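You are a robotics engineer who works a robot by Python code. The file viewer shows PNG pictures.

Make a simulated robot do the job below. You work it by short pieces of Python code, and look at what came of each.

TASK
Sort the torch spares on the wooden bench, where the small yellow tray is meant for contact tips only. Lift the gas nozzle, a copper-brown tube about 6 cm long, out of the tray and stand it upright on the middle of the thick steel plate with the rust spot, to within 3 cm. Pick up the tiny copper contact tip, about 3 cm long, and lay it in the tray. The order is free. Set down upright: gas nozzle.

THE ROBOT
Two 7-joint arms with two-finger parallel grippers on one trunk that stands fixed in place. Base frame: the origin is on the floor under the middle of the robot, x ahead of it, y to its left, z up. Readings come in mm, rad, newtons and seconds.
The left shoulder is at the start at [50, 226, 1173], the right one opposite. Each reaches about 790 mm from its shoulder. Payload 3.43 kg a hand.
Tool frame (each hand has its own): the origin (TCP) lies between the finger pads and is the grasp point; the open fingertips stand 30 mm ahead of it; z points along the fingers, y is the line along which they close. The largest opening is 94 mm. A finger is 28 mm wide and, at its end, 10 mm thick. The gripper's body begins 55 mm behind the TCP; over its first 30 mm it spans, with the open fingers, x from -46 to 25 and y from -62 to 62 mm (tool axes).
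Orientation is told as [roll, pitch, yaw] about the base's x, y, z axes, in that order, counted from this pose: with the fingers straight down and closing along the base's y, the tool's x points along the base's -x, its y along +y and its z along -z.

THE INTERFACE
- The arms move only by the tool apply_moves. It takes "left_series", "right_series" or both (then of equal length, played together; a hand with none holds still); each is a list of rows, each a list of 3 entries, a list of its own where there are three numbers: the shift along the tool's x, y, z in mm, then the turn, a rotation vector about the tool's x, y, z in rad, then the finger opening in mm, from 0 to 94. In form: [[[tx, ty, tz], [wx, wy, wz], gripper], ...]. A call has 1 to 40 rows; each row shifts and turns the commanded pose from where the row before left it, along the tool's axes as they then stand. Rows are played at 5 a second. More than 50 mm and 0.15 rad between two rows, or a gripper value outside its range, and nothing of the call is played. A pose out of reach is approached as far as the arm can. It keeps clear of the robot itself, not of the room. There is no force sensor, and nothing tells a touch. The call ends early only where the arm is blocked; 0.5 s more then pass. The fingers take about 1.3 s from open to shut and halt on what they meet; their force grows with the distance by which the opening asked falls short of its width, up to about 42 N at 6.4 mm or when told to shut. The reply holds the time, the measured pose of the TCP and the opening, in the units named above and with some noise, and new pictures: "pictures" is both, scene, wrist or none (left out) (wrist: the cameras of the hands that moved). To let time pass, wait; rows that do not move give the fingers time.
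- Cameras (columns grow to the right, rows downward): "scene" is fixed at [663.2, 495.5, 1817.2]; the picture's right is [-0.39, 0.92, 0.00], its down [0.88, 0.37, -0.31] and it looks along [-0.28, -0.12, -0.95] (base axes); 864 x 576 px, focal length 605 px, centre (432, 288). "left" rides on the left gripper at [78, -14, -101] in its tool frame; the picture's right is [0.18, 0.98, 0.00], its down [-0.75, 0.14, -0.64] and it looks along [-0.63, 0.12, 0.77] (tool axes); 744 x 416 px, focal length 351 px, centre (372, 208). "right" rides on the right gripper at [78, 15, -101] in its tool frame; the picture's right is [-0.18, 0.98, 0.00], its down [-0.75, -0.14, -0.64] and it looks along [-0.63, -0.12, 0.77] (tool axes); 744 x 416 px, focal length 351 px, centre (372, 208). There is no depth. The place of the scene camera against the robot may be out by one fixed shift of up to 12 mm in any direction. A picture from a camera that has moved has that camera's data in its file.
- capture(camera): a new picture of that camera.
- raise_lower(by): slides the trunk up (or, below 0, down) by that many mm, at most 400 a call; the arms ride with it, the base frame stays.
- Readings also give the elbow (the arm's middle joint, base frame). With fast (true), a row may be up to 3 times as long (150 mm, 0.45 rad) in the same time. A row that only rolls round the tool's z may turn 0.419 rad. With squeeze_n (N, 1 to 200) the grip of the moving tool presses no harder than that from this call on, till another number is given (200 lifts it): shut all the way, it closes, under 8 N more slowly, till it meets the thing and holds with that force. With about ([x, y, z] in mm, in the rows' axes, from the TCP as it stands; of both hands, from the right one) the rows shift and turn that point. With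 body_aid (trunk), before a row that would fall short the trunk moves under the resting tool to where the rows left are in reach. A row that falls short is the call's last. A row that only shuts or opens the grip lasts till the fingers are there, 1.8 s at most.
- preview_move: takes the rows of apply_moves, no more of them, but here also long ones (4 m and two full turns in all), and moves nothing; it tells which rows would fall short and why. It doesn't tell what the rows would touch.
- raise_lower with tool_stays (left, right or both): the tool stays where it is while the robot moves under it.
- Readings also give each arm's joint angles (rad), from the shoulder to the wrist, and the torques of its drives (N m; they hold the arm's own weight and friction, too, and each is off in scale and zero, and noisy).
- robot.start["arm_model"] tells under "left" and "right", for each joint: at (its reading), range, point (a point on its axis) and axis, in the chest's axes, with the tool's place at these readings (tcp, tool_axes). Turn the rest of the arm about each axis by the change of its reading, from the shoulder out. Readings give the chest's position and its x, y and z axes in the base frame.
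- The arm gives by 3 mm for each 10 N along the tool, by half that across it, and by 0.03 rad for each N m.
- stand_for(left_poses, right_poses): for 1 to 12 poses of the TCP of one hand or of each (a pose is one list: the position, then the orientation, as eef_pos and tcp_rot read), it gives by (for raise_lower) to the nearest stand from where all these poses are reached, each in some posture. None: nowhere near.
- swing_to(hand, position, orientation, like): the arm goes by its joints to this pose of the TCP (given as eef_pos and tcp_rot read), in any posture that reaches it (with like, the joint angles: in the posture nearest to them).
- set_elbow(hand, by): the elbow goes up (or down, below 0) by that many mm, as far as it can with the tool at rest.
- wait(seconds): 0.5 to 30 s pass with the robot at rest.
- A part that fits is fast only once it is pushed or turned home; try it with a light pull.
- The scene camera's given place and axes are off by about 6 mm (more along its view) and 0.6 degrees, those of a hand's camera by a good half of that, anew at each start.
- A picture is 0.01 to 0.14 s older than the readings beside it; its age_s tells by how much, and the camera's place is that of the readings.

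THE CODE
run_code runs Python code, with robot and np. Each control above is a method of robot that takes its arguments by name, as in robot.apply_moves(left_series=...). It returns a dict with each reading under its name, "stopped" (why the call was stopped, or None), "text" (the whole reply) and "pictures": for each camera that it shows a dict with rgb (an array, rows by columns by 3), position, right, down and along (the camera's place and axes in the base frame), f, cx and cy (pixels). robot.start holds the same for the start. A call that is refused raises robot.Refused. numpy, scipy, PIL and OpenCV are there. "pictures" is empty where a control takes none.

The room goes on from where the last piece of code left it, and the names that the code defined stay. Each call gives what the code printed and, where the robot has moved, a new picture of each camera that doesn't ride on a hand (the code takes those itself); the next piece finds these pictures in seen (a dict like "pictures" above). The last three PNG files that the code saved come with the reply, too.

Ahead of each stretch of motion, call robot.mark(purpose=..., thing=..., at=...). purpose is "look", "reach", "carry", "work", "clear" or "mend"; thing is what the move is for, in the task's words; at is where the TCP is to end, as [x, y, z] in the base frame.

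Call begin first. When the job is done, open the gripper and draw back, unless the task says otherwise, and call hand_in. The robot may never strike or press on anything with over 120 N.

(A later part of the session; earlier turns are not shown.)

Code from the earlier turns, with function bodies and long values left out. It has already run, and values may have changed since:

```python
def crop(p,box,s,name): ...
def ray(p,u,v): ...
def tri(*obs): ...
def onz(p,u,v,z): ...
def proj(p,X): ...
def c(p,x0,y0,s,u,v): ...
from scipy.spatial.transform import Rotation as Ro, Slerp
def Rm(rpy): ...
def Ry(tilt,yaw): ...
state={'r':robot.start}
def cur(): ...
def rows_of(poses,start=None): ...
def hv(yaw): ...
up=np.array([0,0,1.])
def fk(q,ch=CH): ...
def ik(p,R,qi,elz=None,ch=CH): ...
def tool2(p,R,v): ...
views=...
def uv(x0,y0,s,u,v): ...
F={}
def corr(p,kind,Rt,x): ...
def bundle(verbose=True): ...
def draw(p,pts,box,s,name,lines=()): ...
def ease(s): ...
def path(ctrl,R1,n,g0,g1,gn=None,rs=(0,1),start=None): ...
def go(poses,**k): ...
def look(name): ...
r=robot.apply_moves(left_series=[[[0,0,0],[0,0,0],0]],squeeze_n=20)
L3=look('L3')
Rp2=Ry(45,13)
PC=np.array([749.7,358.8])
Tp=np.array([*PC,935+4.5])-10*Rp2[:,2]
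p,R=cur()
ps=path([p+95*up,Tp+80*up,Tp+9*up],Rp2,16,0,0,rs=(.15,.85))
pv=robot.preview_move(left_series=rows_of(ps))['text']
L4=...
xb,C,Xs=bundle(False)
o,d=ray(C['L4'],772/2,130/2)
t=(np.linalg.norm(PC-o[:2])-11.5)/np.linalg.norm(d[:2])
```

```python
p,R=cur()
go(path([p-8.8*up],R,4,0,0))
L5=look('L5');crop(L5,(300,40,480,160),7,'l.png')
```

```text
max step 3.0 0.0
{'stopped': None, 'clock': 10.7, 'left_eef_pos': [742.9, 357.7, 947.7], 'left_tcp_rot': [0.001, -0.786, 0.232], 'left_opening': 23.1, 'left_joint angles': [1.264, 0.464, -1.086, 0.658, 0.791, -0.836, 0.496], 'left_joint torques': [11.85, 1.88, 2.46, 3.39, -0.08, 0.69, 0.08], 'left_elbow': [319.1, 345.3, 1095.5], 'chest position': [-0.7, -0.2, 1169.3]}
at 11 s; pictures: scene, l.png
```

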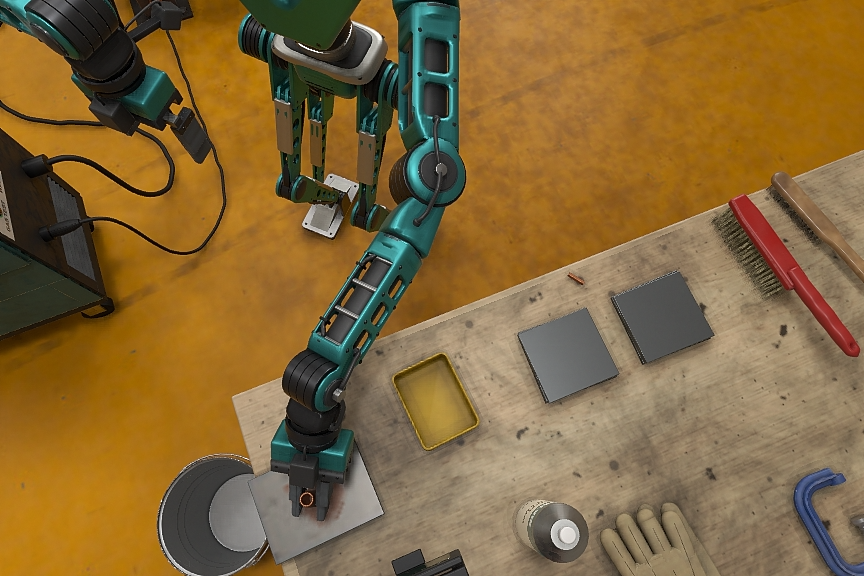

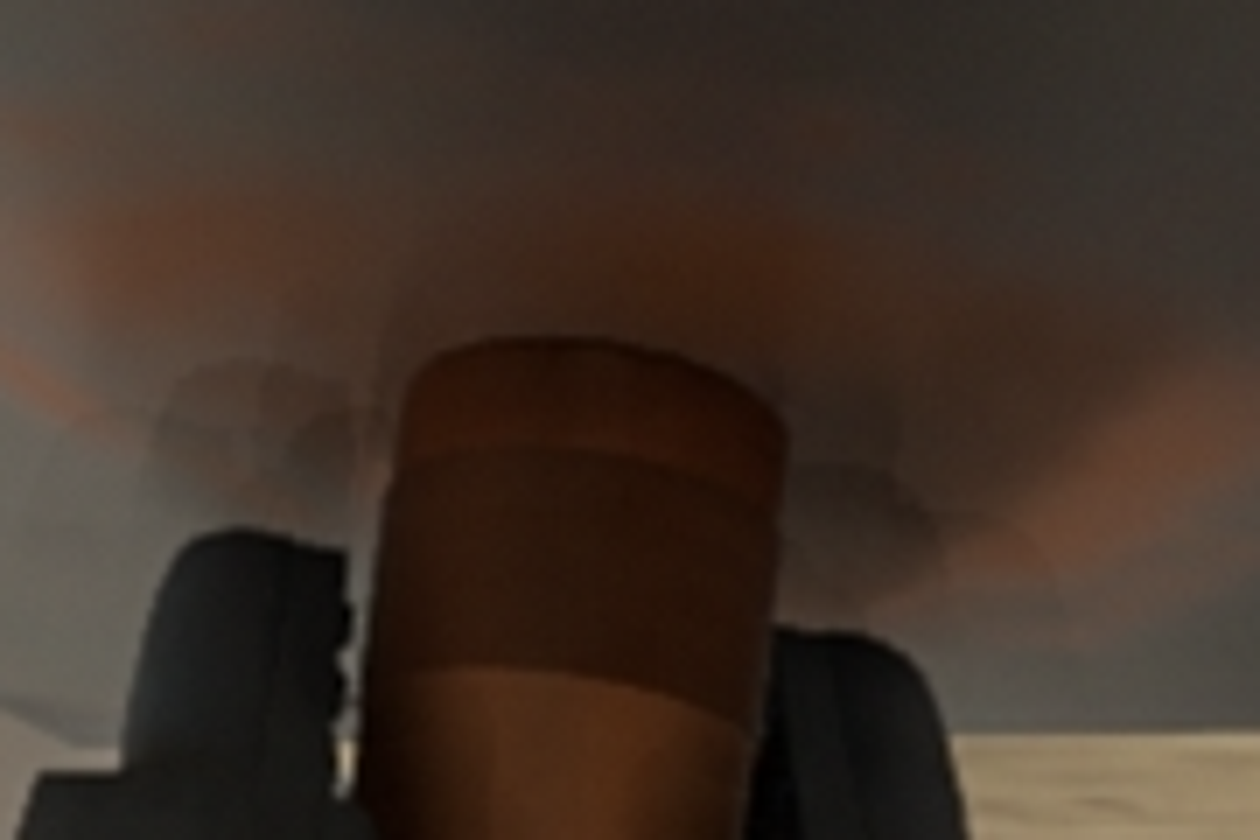

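```python
t1=onz(C['S'],*uv(500,250,6,412,145),902.5);t2=onz(C['S'],*uv(500,250,6,502,199),902.5);print(t1,t2,Xs['tip'])
yt=np.degrees(np.arctan2(*(t2-t1)[1::-1]));print(yt)
TP=Xs['tip'].copy();Rt=Ry(0,yt);preT=np.array([TP[0],TP[1],968])
p,R=cur()
back=p-62*R[:,2]
ps1=[(p-d*R[:,2],R,52) for d in (5,18,38,62)]
# continue without a stop
def path2(start,ctrl,R1,n,g0,g1,v0=0.9):
    p,R=start;P_=[p]+[np.array(c_,float) for c_ in ctrl];sl=Slerp([0,1],Ro.from_matrix([R,R1]));out=[]
    for i in range(1,n+1):
        t=i/n;s=ease(t)+v0*t*(1-t)**2;Q=list(P_)
        while len(Q)>1: Q=[a*(1-s)+b*s for a,b in zip(Q,Q[1:])]
        out.append((Q[0],sl(ease(min(1,t/.95))).as_matrix(),g0+(g1-g0)*np.clip((t-.3)/.3,0,1)))
    return out
ps2=path2((back,R),[back-90*R[:,2],preT+np.array([40,-25,75]),preT],Rt,18,52,30)
rows=rows_of(ps1+ps2);print(max(np.linalg.norm(r_[0]) for r_ in rows),max(np.linalg.norm(r_[1]) for r_ in rows))
print(np.array([a[0] for a in ps2]).round())
print(robot.preview_move(left_series=rows)['text'])
full=ps1+ps2+[(preT-37*up,Rt,30),(preT+20*up,Rt,30),([561,461,985],Ry(0,49),30),([561,461,936],Ry(0,49),30),([561,461,1020],Ry(0,49),30)]
print(robot.preview_move(left_series=rows_of(full))['text'])
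```

```text
[292.93 574.88 902.5 ] [297.82 601.57 902.5 ] [295.37 588.24 902.17]
79.61009699937296
46.96247547148493 0.12030476763800807
[[ 688.  347. 1001.]
 [ 671.  351. 1010.]
 [ 647.  360. 1018.]
 [ 618.  375. 1025.]
 [ 584.  394. 1030.]
 [ 546.  416. 1032.]
 [ 507.  441. 1032.]
 [ 468.  467. 1030.]
 [ 431.  493. 1026.]
 [ 397.  516. 1020.]
 [ 368.  537. 1013.]
 [ 344.  554. 1004.]
 [ 326.  567.  996.]
 [ 313.  577.  987.]
 [ 304.  583.  979.]
 [ 299.  586.  973.]
 [ 296.  588.  969.]
 [ 295.  588.  968.]]
every row is in reach
every row is in reach
at 11 s; pictures: scene
```

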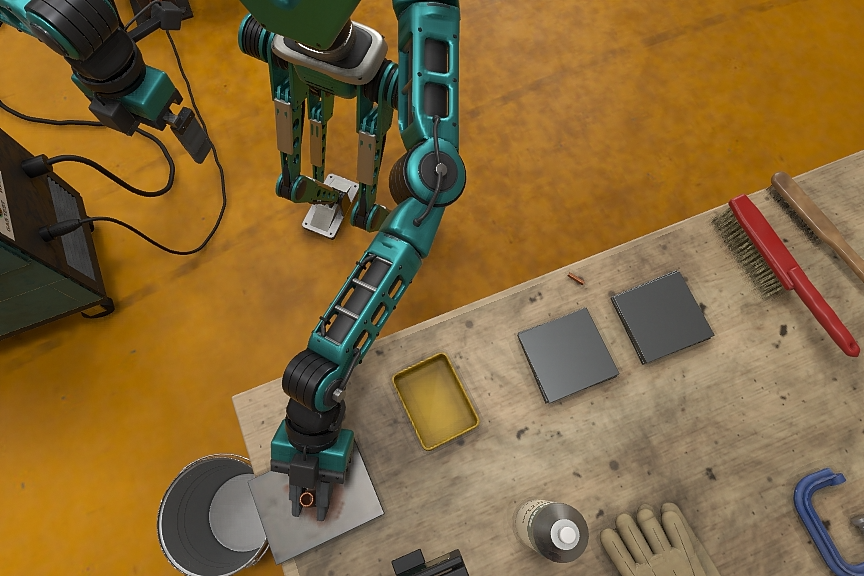

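```python
p,R=cur();back=p-62*R[:,2]
robot.mark(purpose='clear',thing='gas nozzle',at=back.tolist())
go([(p,R,52)]+[(p-d*R[:,2],R,52) for d in (6,22,44,62)])
L6=look('L6');crop(L6,(0,0,744,416),2,'l.png')
```

```text
max step 22.0 0.0
{'stopped': None, 'clock': 12.6, 'left_eef_pos': [700.0, 348.3, 990.1], 'left_tcp_rot': [-0.001, -0.784, 0.222], 'left_opening': 52.1, 'left_joint angles': [1.239, 0.675, -1.103, 1.107, 0.759, -1.03, 0.684], 'left_joint torques': [10.83, 2.28, 4.01, 2.91, -0.2, 0.65, 0.07], 'left_elbow': [288.0, 402.2, 1100.9], 'chest position': [-0.2, 0.9, 1172.6]}
at 13 s; pictures: scene, l.png
```

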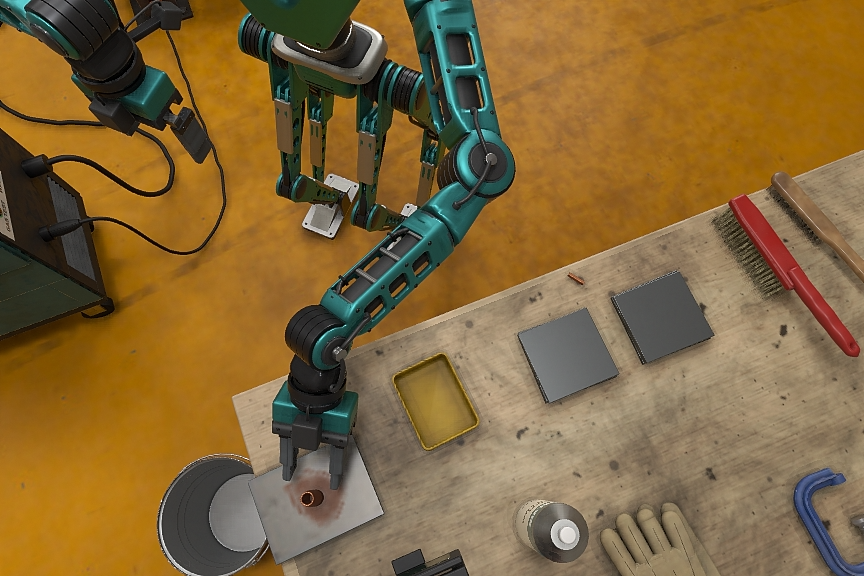

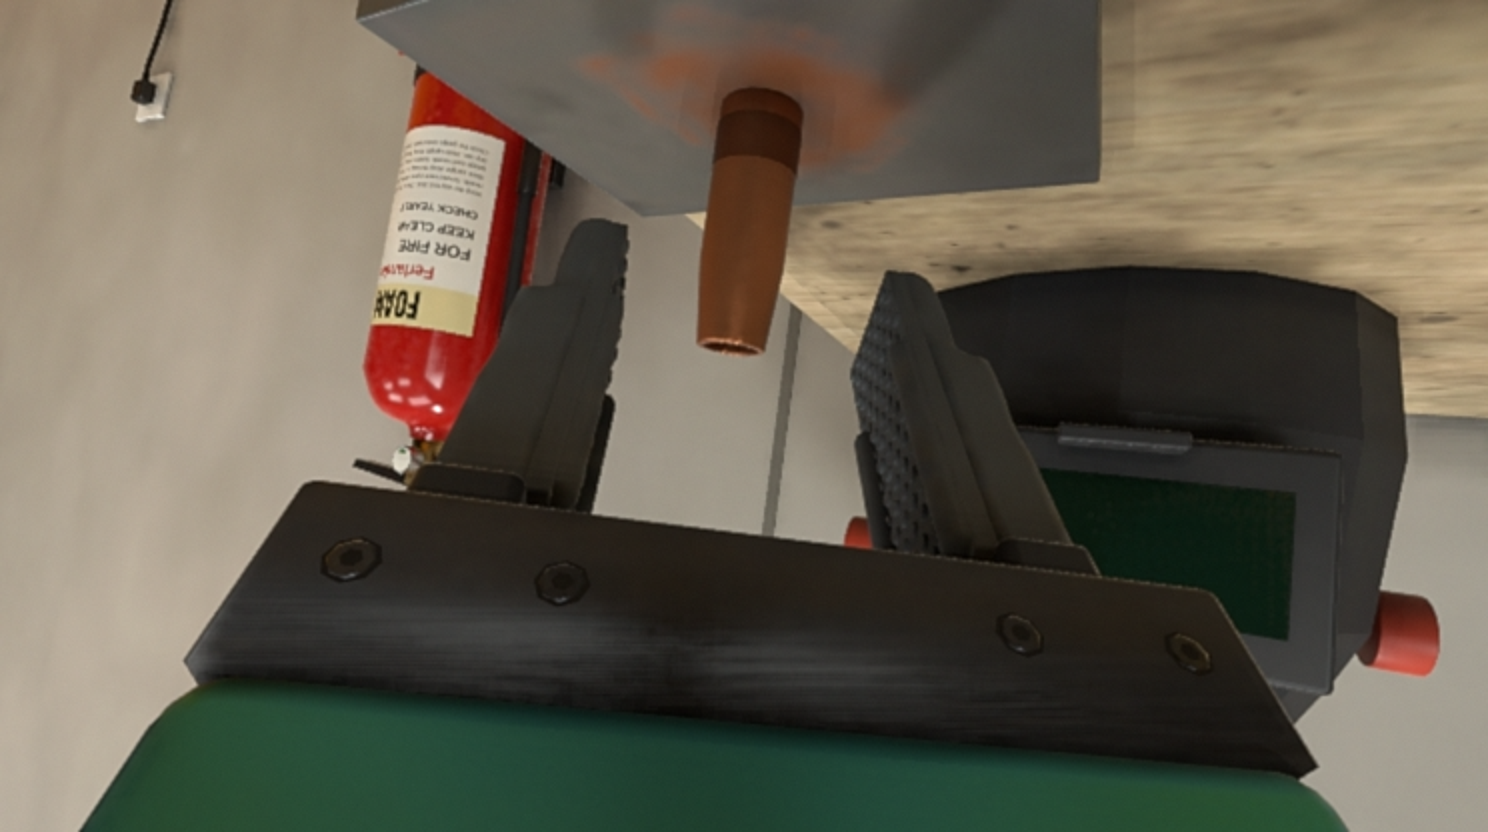

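```python
p,R=cur()
ps2=path2((p,R),[p-80*R[:,2],preT+np.array([40,-25,75]),preT],Rt,18,52,30,v0=0.3)
rows=rows_of(ps2);mx=max(np.linalg.norm(r_[0]) for r_ in rows);print(mx)
if mx>49.5: ps2=path2((p,R),[p-80*R[:,2],preT+np.array([40,-25,75]),preT],Rt,19,52,30,v0=0.3)
robot.mark(purpose='reach',thing='contact tip',at=[TP[0],TP[1],931])
go(ps2)
L7=look('L7');pT7,RT7=cur()
draw(L7,[t1,t2,Xs['tip'],Xs['s3'],Xs['s5'],Xs['s4'],Xs['s1']],(0,0,744,416),2,'l.png')
```

```text
50.712619704429294
max step 47.8 0.114
{'stopped': None, 'clock': 16.6, 'left_eef_pos': [294.4, 585.2, 969.1], 'left_tcp_rot': [-0.001, -0.003, 1.392], 'left_opening': 29.8, 'left_joint angles': [0.927, 1.817, -1.124, 1.656, 1.7, -1.377, 1.253], 'left_joint torques': [2.54, 8.63, 4.64, -1.17, 0.12, 0.13, 0.05], 'left_elbow': [10.0, 526.9, 1212.4], 'chest position': [-0.4, -1.2, 1170.8]}
at 17 s; pictures: scene, l.png
```

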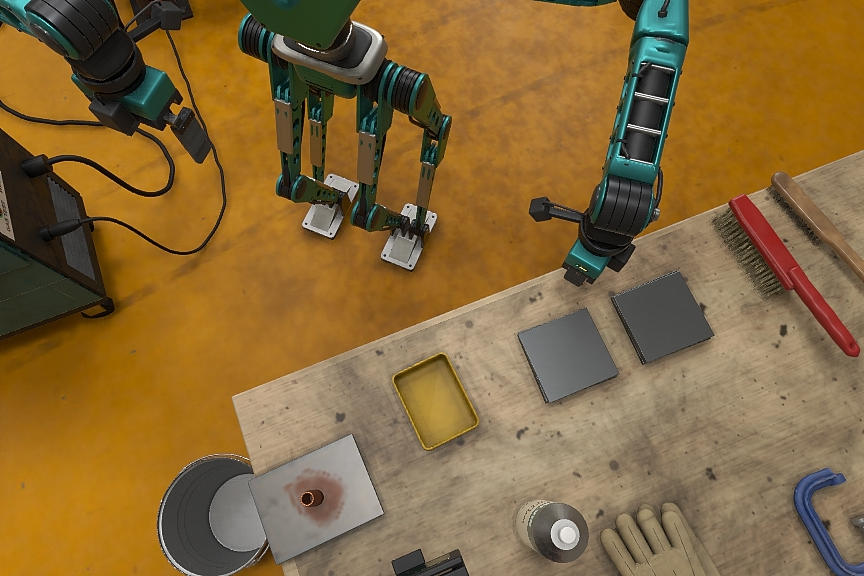

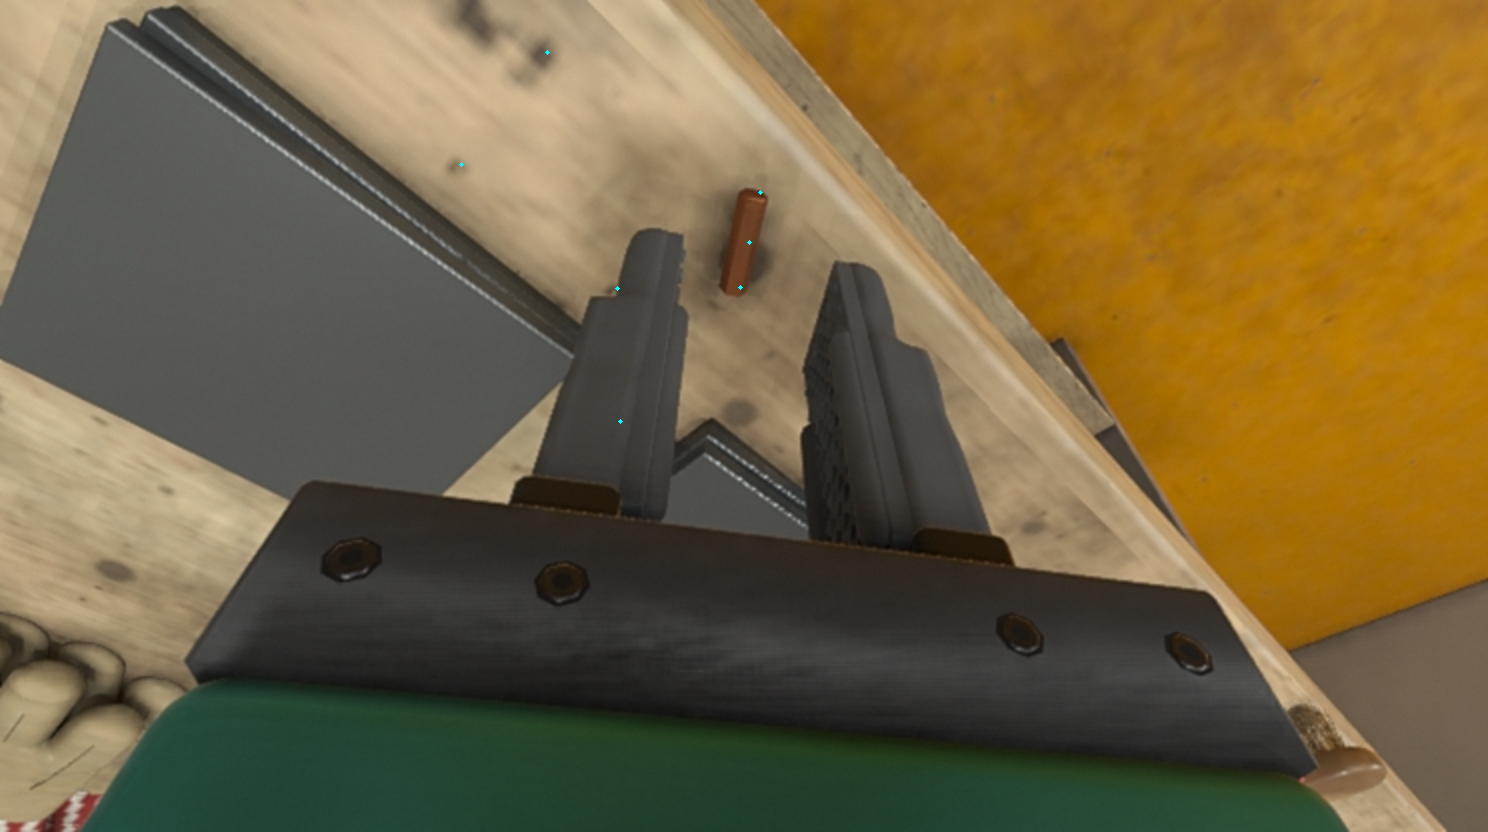

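```python
crop(views['L7'][0],(200,0,440,240),5,'l.png')
```

```text
at 17 s; pictures: l.png
```

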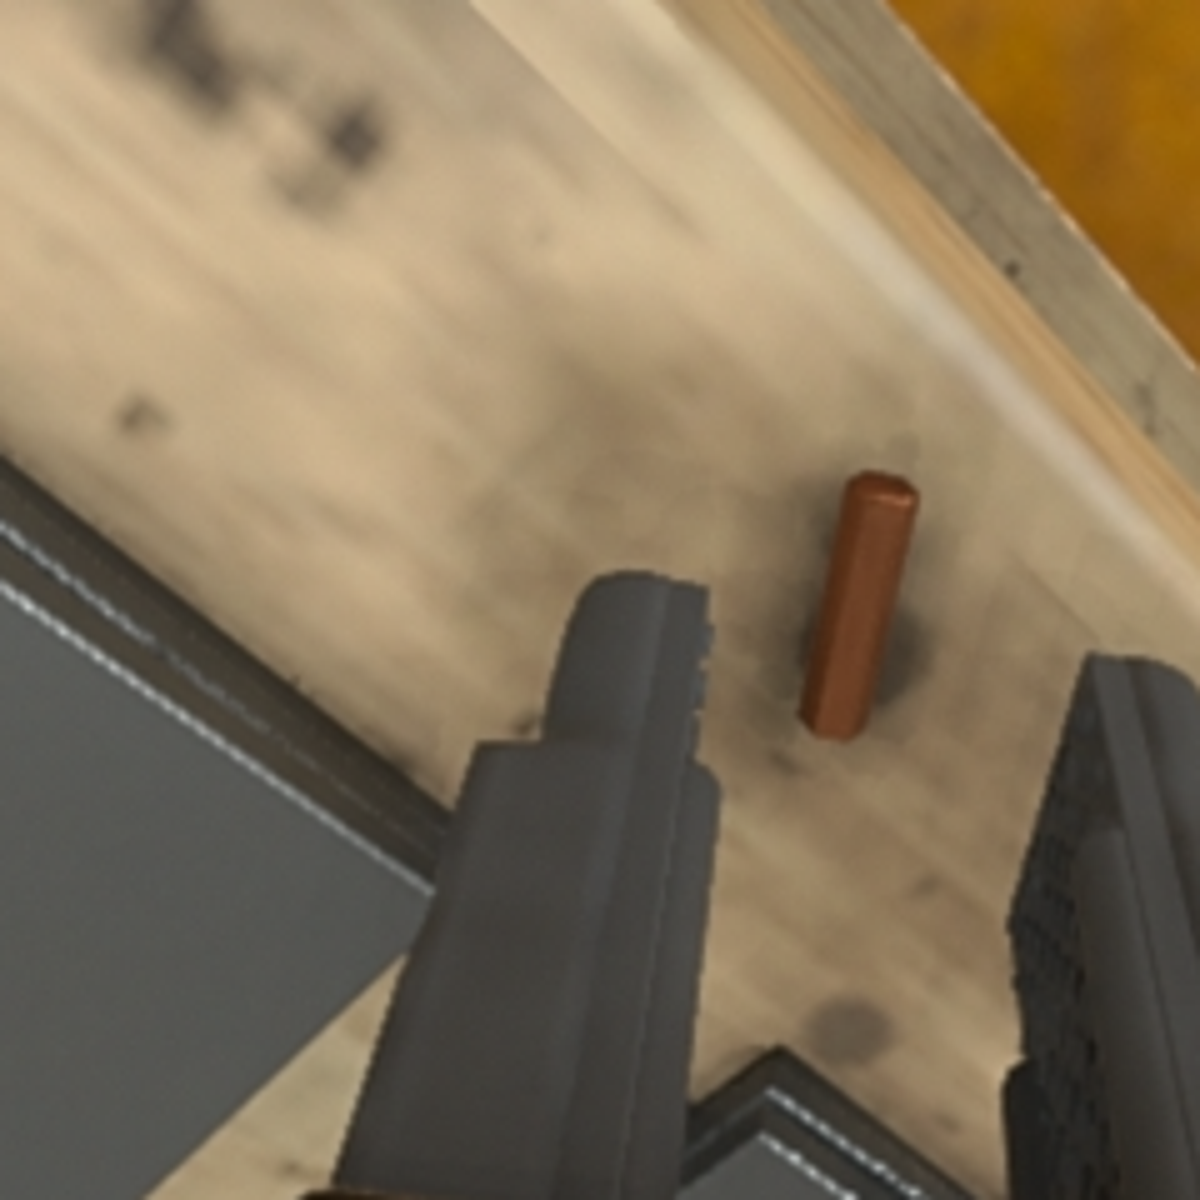

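```python
u7=lambda u,v:uv(200,0,5,u,v)
F['s1'][1]['L7']=u7(352,135);F['s4'][1]['L7']=u7(141,414);F['s3'][1]['L7']=u7(528,724);F['pl2'][1]['L7']=u7(763,1133);F['tip'][1]['L7']=u7(858,610)
F['s8']=('b',{'L7':u7(848,1030),'L0':uv(520,80,6,820,340)})
F['s9']=('b',{'L7':u7(927,885),'L0':uv(520,80,6,740,273),'S':uv(500,250,6,597,201)})
F['pl1c']=(None,{'L7':(54.5,12.5),'S':uv(500,250,6,110,500)})
xb,C,Xs=bundle(False)
for k in('tip','s1','s3','s4','s8','s9','pl2','pl1c'): print(k,Xs[k],{v:(proj(C[v],Xs[k])-o).round(1).tolist() for v,o in F[k][1].items()})
for k in('tip','s1','s3','s4','s8','s9'): print(k,tri(*[(C[v],*o) for v,o in F[k][1].items()]))
zb=xb[18]
a=onz(C['L7'],*u7(882,485),zb+3);b=onz(C['L7'],*u7(834,725),zb+3);print(a,b,(a+b)/2,np.degrees(np.arctan2(*(b-a)[1::-1])))
print('width',np.linalg.norm(onz(C['L7'],*u7(824,600),zb+3)-onz(C['L7'],*u7(895,613),zb+3)))
print('in tool',RT7.T@((a+b)/2-pT7))
print([proj(C['L7'],tool2(pT7,RT7,v)) for v in[(14,-14.9,30),(14,14.9,30),(-14,14.9,30)]],u7(708,588),u7(1090,654),u7(1008,925))
```

```text
S [-7.15  7.48 -5.78] [-0.13 -0.8   0.47] L [ 0.66 -1.72  1.14] [ 0.05 -0.33  0.06] R [ 1.36 -0.82  2.1 ] [ 0.25  0.27 -0.11] bench,plate [899.33 907.9 ] [0.41 0.4 ]
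tip [296.77 589.35 901.67] {'L0': [0.1, 0.2], 'S': [0.0, 0.3], 'L7': [0.1, -0.1]}
s1 [341.89 545.13 899.3 ] {'L0': [0.1, 0.3], 'S': [0.0, -0.1], 'L7': [0.0, -0.0]}
s3 [333.18 604.53 899.31] {'L0': [0.0, 0.4], 'S': [-0.1, 0.1], 'L7': [0.2, -0.0]}
s4 [367.13 570.22 899.31] {'L0': [0.1, 0.0], 'S': [-0.1, -0.1], 'L7': [-0.0, -0.0]}
s8 [297.53 648.68 899.27] {'L7': [0.5, 0.2], 'L0': [-0.4, 0.7]}
s9 [288.36 625.91 899.26] {'L7': [0.2, -0.1], 'L0': [0.1, 0.8], 'S': [0.1, -0.1]}
pl2 [307.9  652.19 914.77] {'L0': [-0.0, -0.1], 'S': [-1.0, 0.6], 'L7': [0.2, 0.3]}
pl1c [419.14 536.08 918.24] {'L7': [-0.0, -0.0], 'S': [0.1, 0.0]}
tip (array([296.6, 589.1, 901.8]), [0.2, 0.2, 0.3])
s1 (array([341.9, 545.2, 898.8]), [0.1, 0.1, 0.1])
s3 (array([333. , 604.6, 899. ]), [0.2, 0.2, 0.3])
s4 (array([367.2, 570.3, 899.1]), [0.1, 0.1, 0.0])
s8 (array([297.9, 651.4, 896. ]), [0.1, 0.1])
s9 (array([288.2, 626.2, 898.3]), [0.5, 0.3, 0.2])
[294.56 575.66 902.33] [299.41 602.67 902.33] [296.98 589.17 902.33] 79.81944069264323
width 7.484194371635408
in tool [-4.16 -1.77 66.79]
[array([347.08, 117.81]), array([419.01, 130.19]), array([402.72, 184.23])] (341.6, 117.6) (418.0, 130.8) (401.6, 185.0)
at 17 s; pictures: none, as the robot has not moved
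```

```python
p,R=cur();Rt=Ry(0,79.8);GT=np.array([296.6,589.2,930.4])
go(path([GT+np.array([0,0,20]),GT],Rt,6,30,30))
L8=look('L8');crop(L8,(280,60,480,240),6,'l.png')
```

```text
max step 9.4 0.001
{'stopped': None, 'clock': 18.2, 'left_eef_pos': [296.4, 589.6, 930.1], 'left_tcp_rot': [-0.004, 0.005, 1.392], 'left_opening': 29.7, 'left_joint angles': [0.885, 1.777, -1.196, 1.614, 1.698, -1.265, 1.236], 'left_joint torques': [2.39, 8.08, 4.07, -0.74, 0.03, 0.05, 0.08], 'left_elbow': [24.7, 526.9, 1204.6], 'chest position': [-0.4, -1.4, 1170.8]}
at 18 s; pictures: scene, l.png
```

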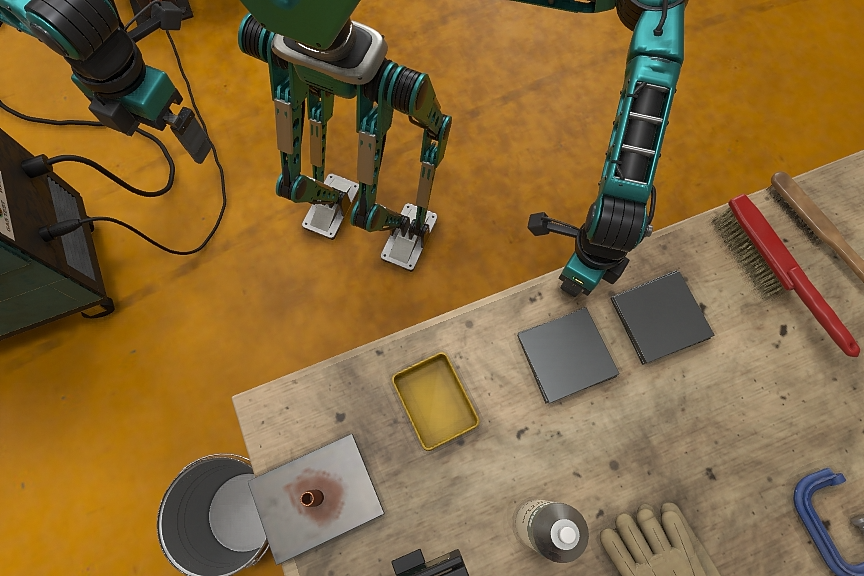

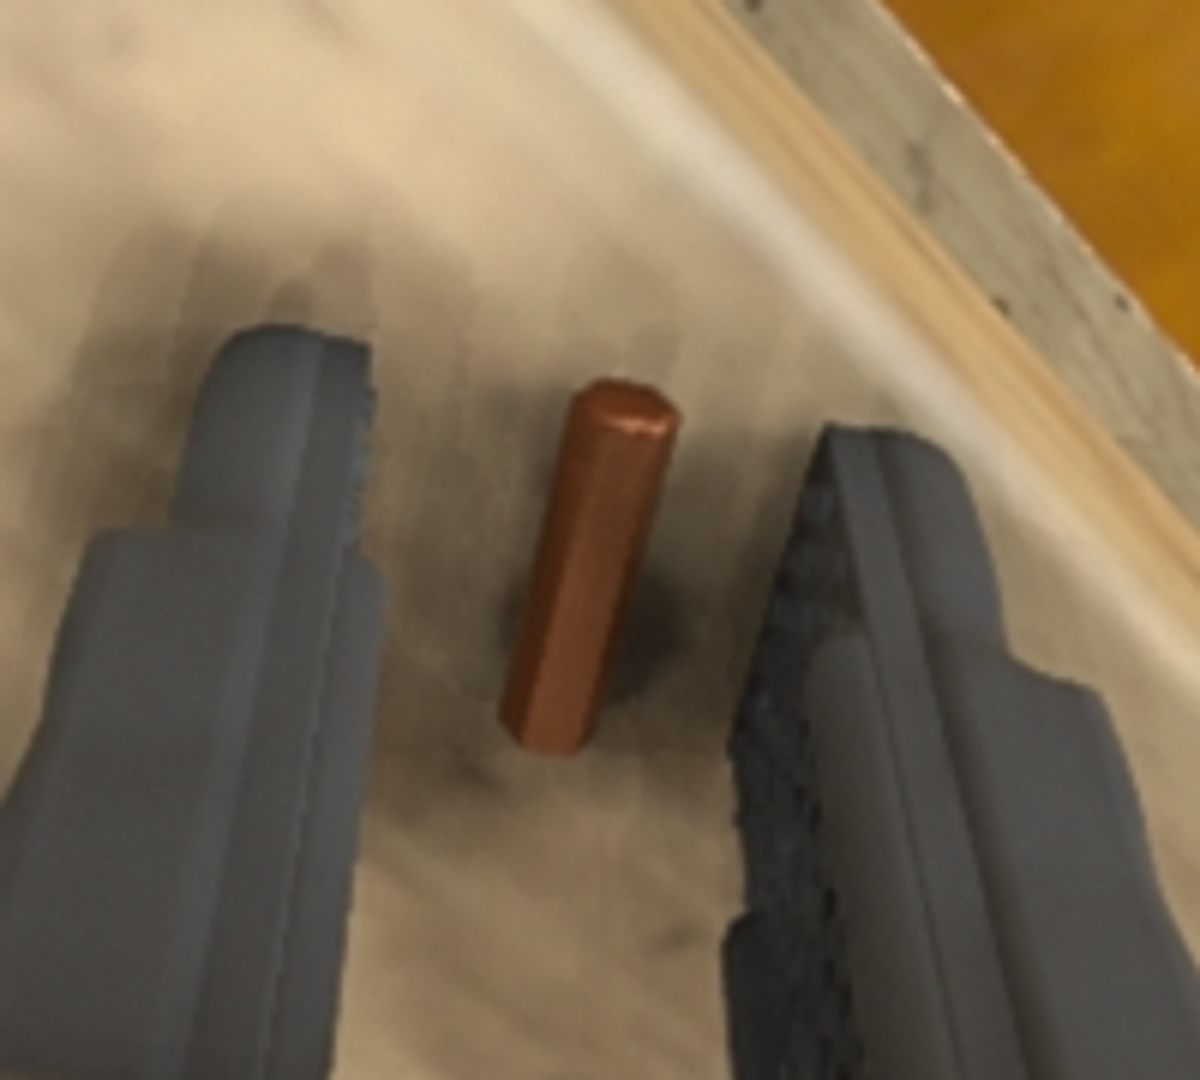

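```python
r=robot.apply_moves(left_series=[[[0,0,0],[0,0,0],0]],squeeze_n=15);state['r']=r
print({k:r[k] for k in('stopped','clock','left_eef_pos','left_tcp_rot','left_opening')})
L9=look('L9');crop(L9,(280,60,480,240),6,'l.png')
Se=robot.capture(camera='scene')['pictures']['scene']
trc=[onz(C['S'],*uv(360,280,7,*a),922) for a in [(570,513),(232,690),(470,1188),(826,1005)]];TC=np.mean(trc,0);print(np.round(trc),TC)
```

```text
{'stopped': None, 'clock': 20.1, 'left_eef_pos': [296.6, 589.5, 930.1], 'left_tcp_rot': [-0.002, 0.005, 1.392], 'left_opening': 6.5}
[[493. 441. 922.]
 [556. 391. 922.]
 [629. 477. 922.]
 [567. 530. 922.]] [561.47 459.62 922.  ]
at 20 s; pictures: scene, l.png
```

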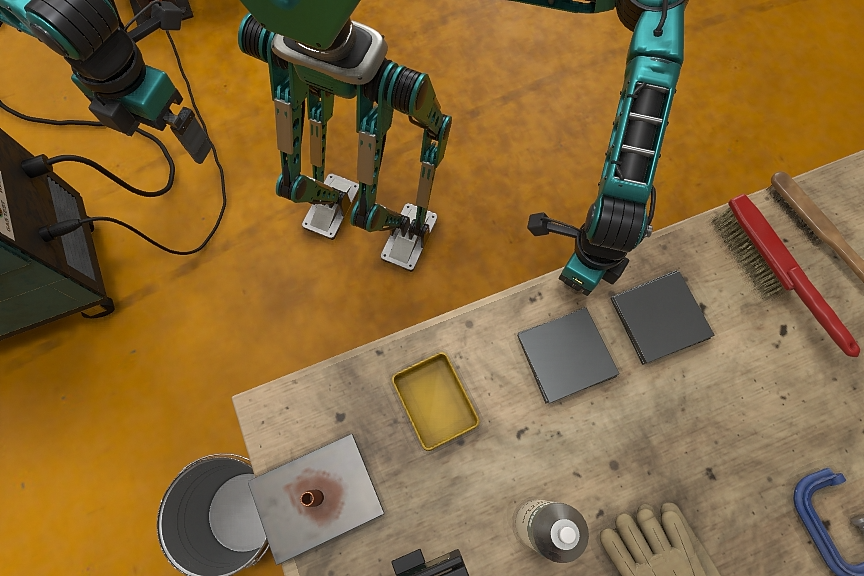

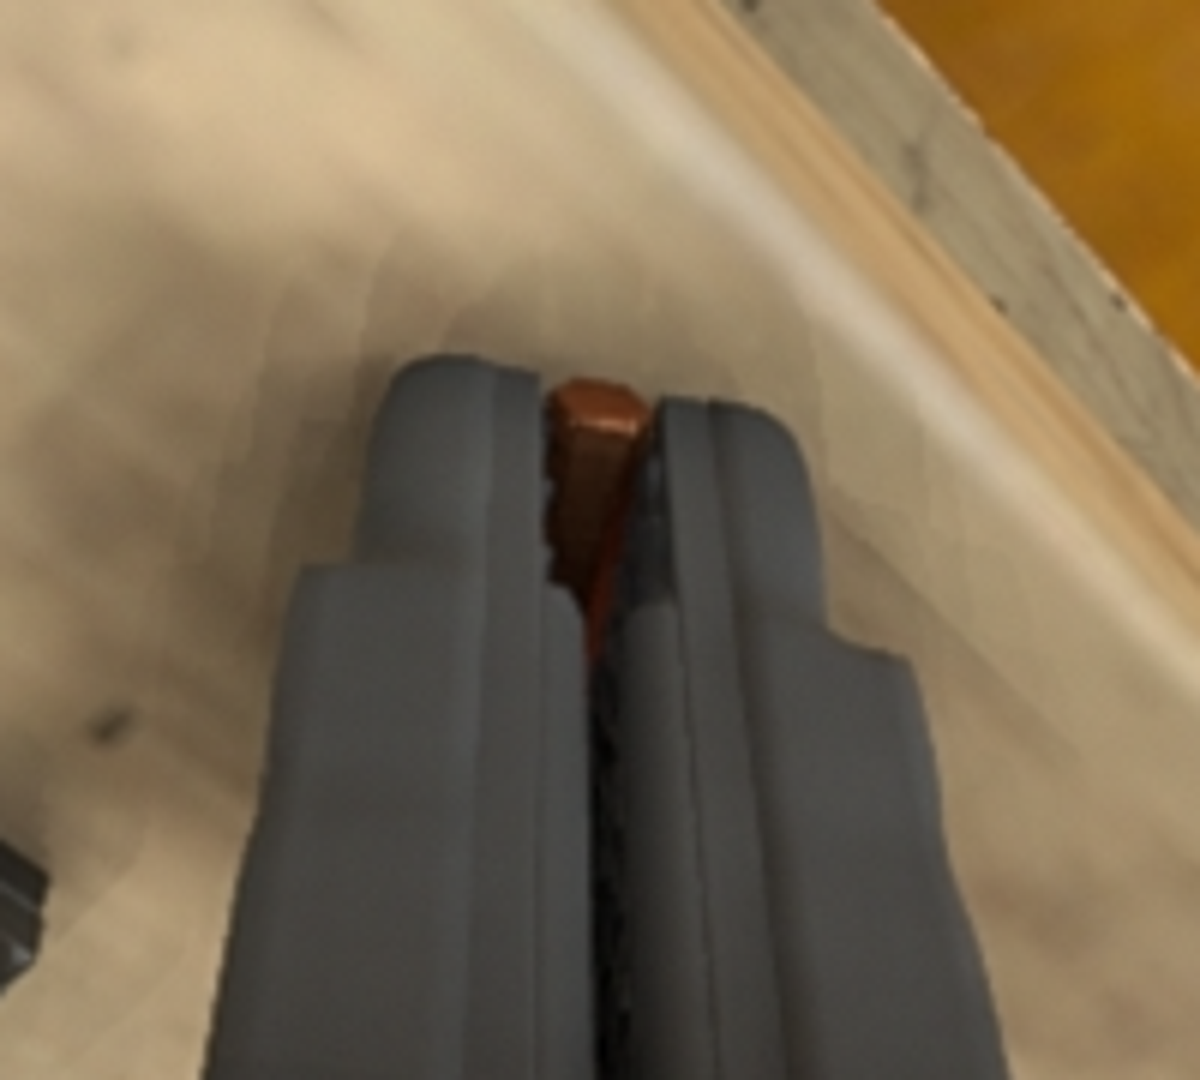

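```python
p,R=cur();Rd=Ry(0,50);D=np.array([561.5,460,933.8])
ps=path([p+95*up,D+100*up,D+8*up],Rd,16,0,0,rs=(.15,.85))
pv=robot.preview_move(left_series=rows_of(ps+[(D,Rd,0),(D+100*up,Rd,30)]))['text'];print(pv)
if 'every row' in pv:
    robot.mark(purpose='carry',thing='contact tip',at=D.tolist())
    go(ps)
    L10=look('L10');crop(L10,(0,0,744,416),2,'l.png')
```

```text
every row is in reach
max step 41.0 0.069
{'stopped': None, 'clock': 23.6, 'left_eef_pos': [562.0, 460.7, 941.4], 'left_tcp_rot': [0.0, 0.002, 0.879], 'left_opening': 6.5, 'left_joint angles': [1.274, 0.785, -1.031, 0.812, 1.197, -1.656, 0.831], 'left_joint torques': [10.25, 2.67, 3.01, 2.85, 0.09, 0.05, 0.1], 'left_elbow': [270.6, 431.0, 1114.8], 'chest position': [-0.7, 0.5, 1169.5]}
at 24 s; pictures: scene, l.png
```

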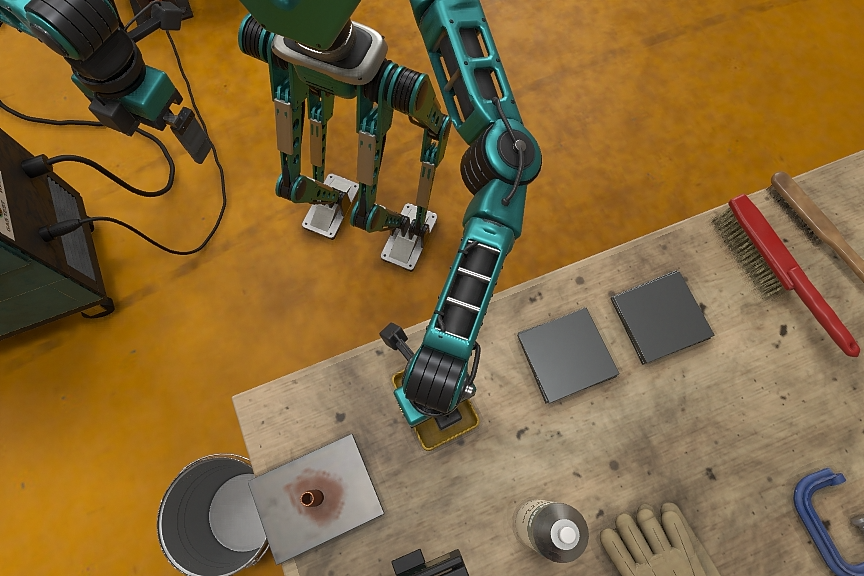

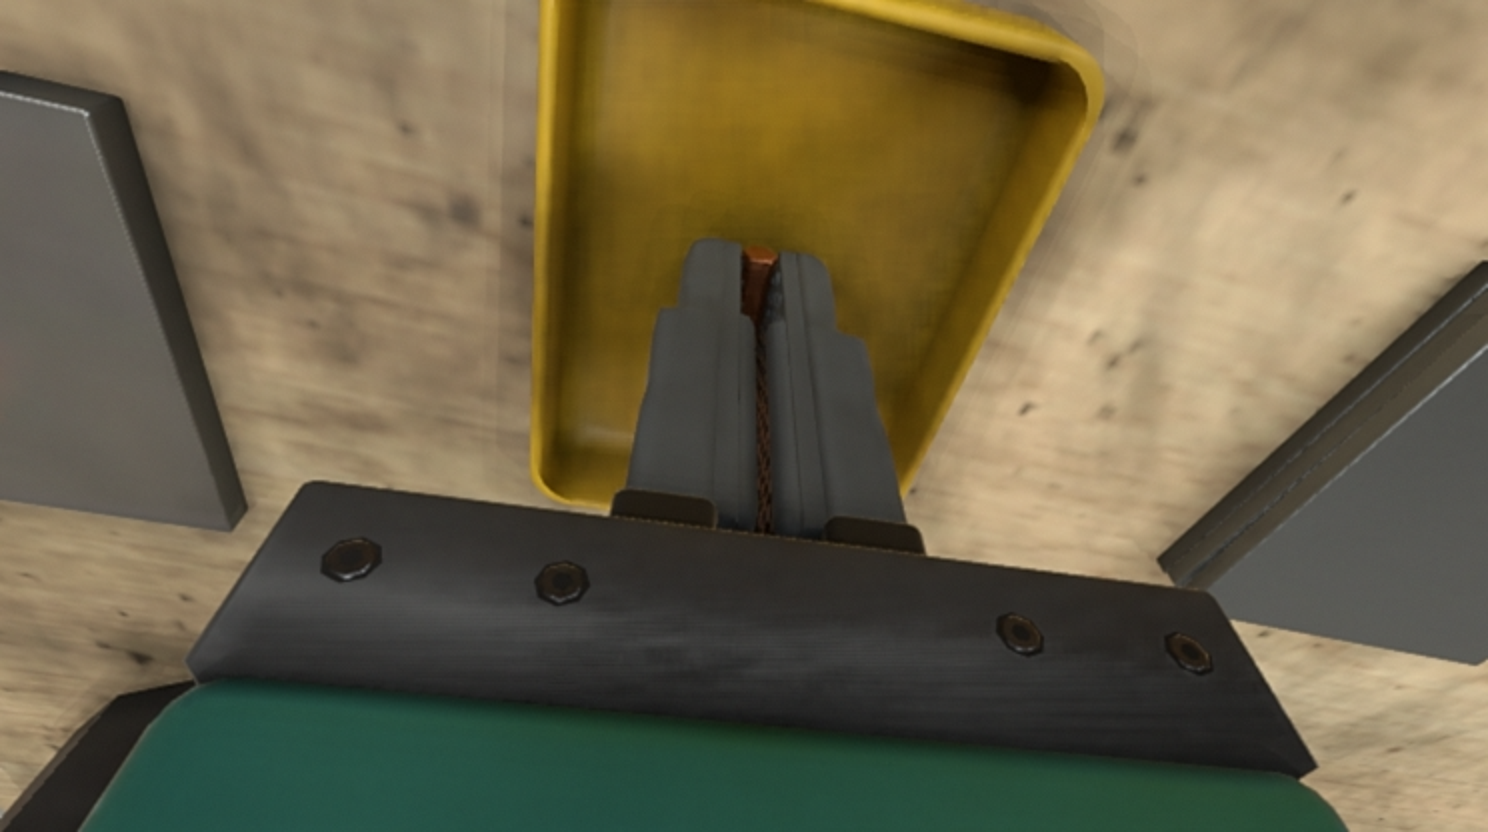

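```python
p,R=cur()
go(path([p-7.8*up],R,4,0,0))
p,R=cur();E=np.array([455,405,1060.])
robot.mark(purpose='clear',thing='contact tip',at=E.tolist())
ps=path([p+90*up,E],R,9,26,26)
ps=[(a,b,26 if a[2]<p[2]+30 else 94) for a,b,g in ps]
go([(p,R,26)]+ps)
L11=look('L11');crop(L11,(0,0,744,416),2,'l.png')
Sf=robot.capture(camera='scene')['pictures']['scene'];crop(Sf,(230,330,510,576),5,'s.png')
```

```text
max step 2.7 0.0
{'stopped': None, 'clock': 24.7, 'left_eef_pos': [562.5, 459.6, 934.2], 'left_tcp_rot': [0.0, 0.004, 0.88], 'left_opening': 6.5, 'left_joint angles': [1.262, 0.782, -1.031, 0.803, 1.194, -1.642, 0.827], 'left_joint torques': [9.1, 2.86, 2.61, 2.93, 0.15, 0.1, 0.06], 'left_elbow': [268.6, 428.0, 1109.8], 'chest position': [-1.0, 0.4, 1169.6]}
max step 30.4 0.0
{'stopped': None, 'clock': 27.6, 'left_eef_pos': [454.3, 404.9, 1057.9], 'left_tcp_rot': [0.001, -0.003, 0.877], 'left_opening': 94.0, 'left_joint angles': [1.29, 1.126, -0.946, 1.587, 1.445, -1.939, 1.276], 'left_joint torques': [7.39, 3.09, 4.32, 1.14, 0.14, 0.15, 0.06], 'left_elbow': [190.9, 492.8, 1144.2], 'chest position': [0.0, 0.5, 1172.6]}
at 28 s; pictures: scene, l.png, s.png
```

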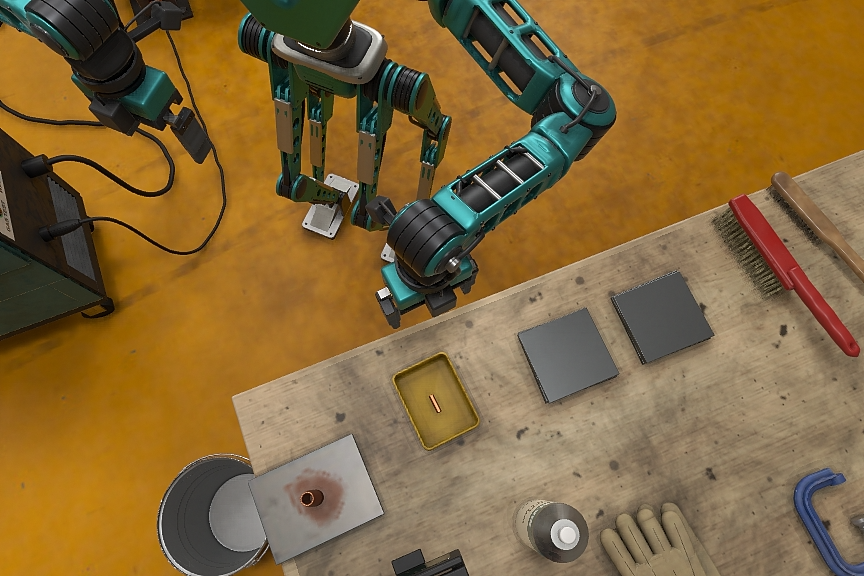

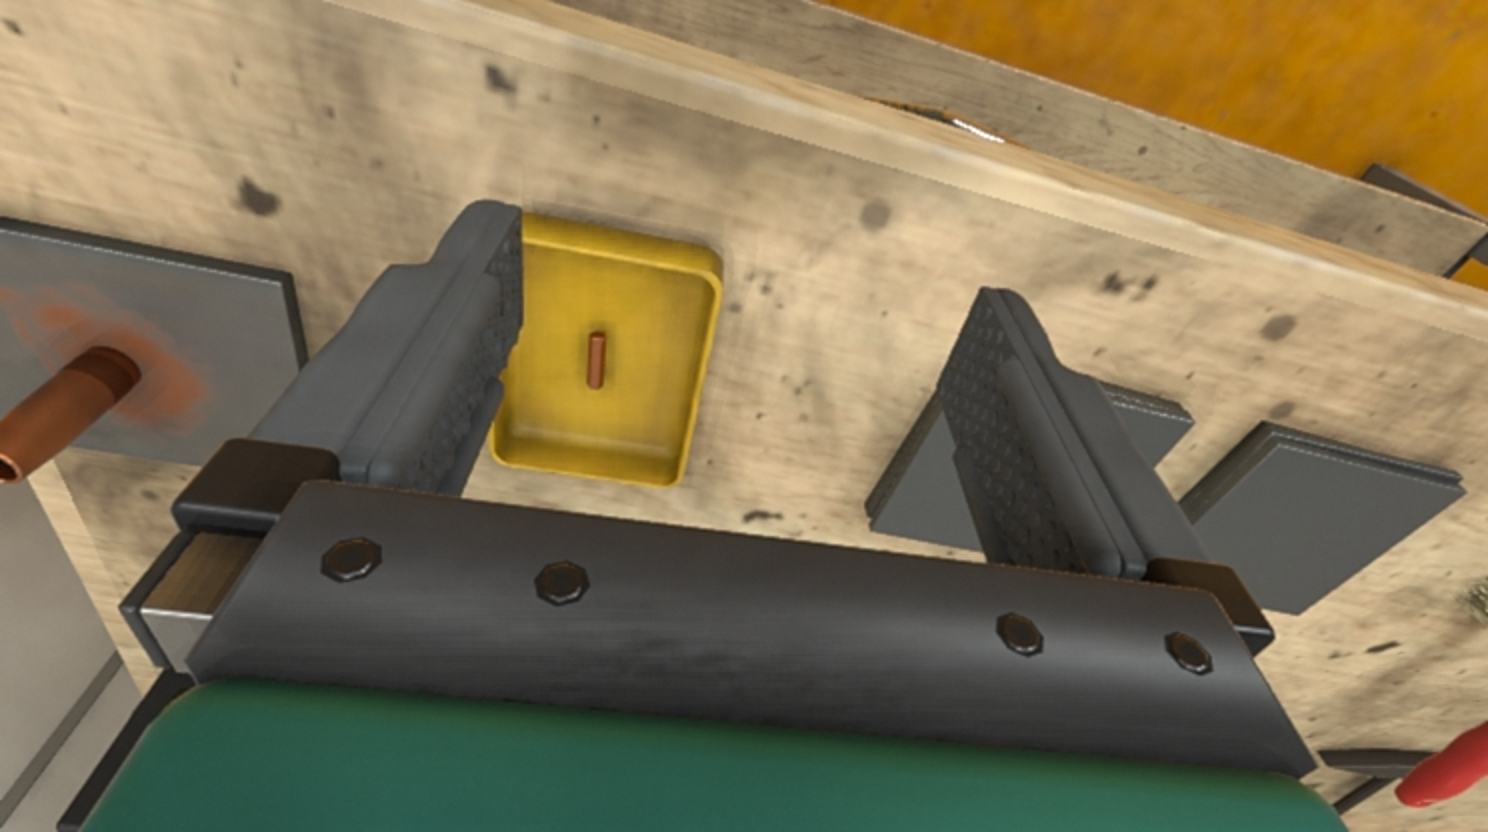

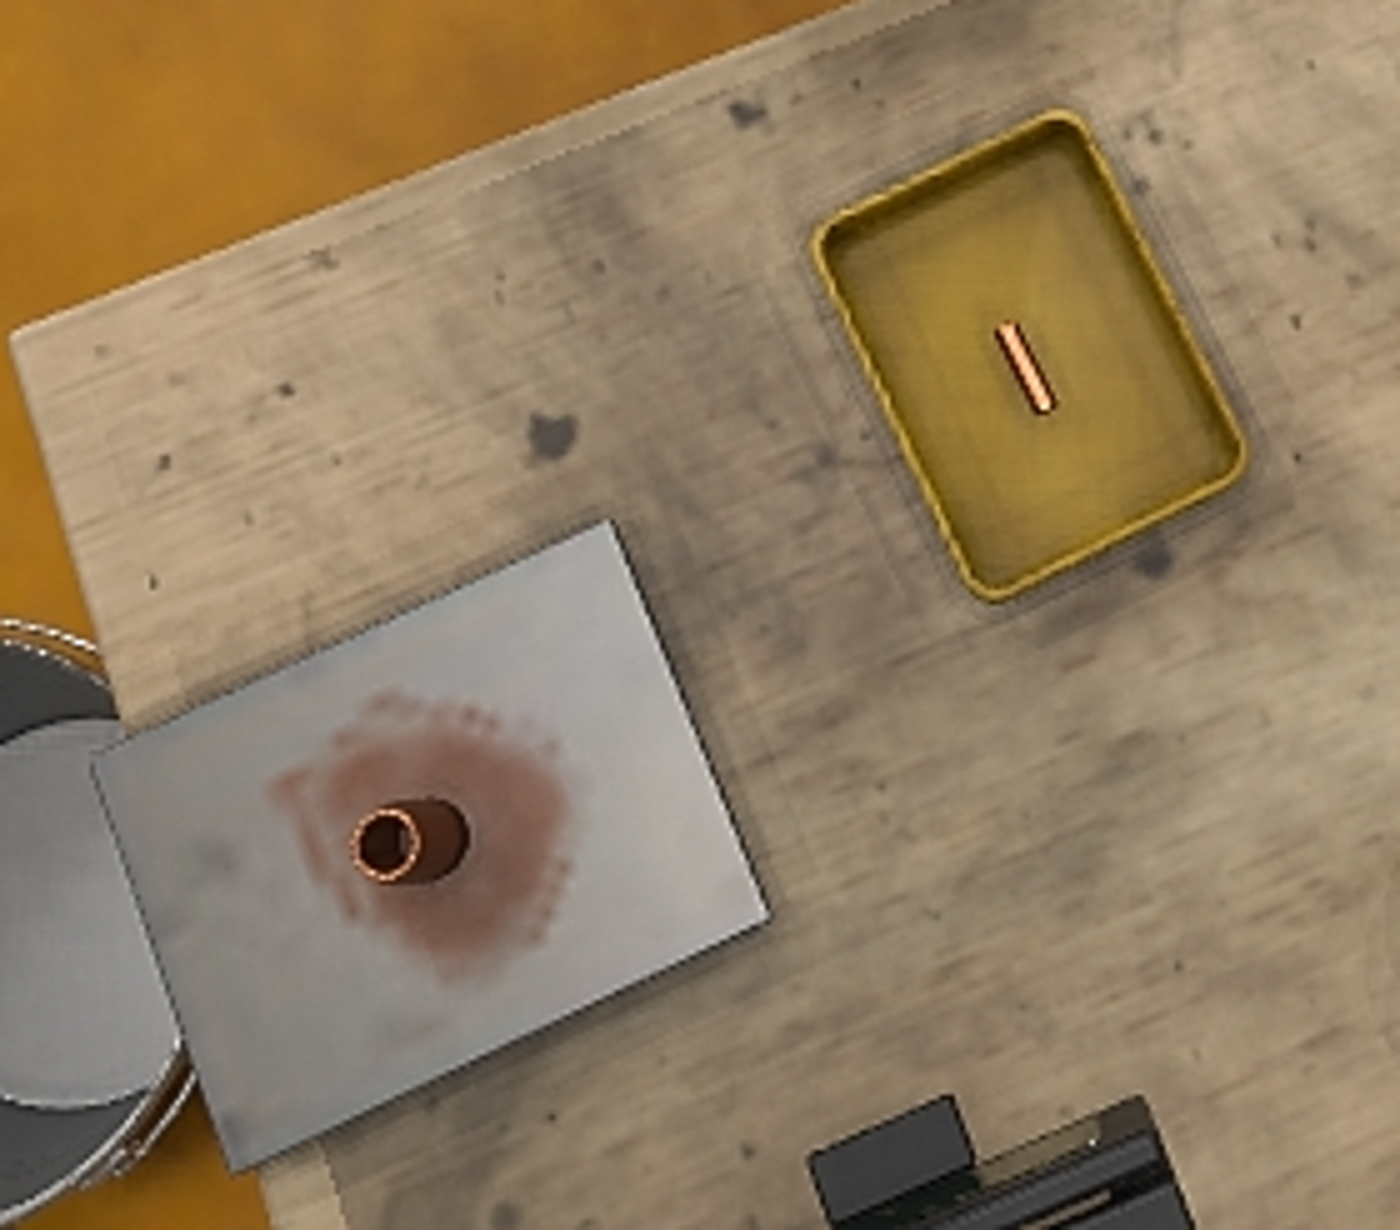

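```python
us=lambda u,v:uv(230,330,5,u,v)
mid=np.mean([onz(C['S'],*us(*a),908) for a in[(610,519),(769,917),(234,1172),(91,758)]],0)
foot=onz(C['S'],*us(431,836),908);top=onz(C['S'],*us(386,846),971.5)
print(mid,foot,top,np.linalg.norm((foot-mid)[:2]),np.linalg.norm((top-foot)[:2]))
```

```text
[750.71 356.91 908.  ] [750.24 357.8  908.  ] [750.51 358.23 971.5 ] 1.0138629351028383 0.5082973555450075
at 28 s; pictures: none, as the robot has not moved
```

Request:
hand_in()

```text
Handed in.
```

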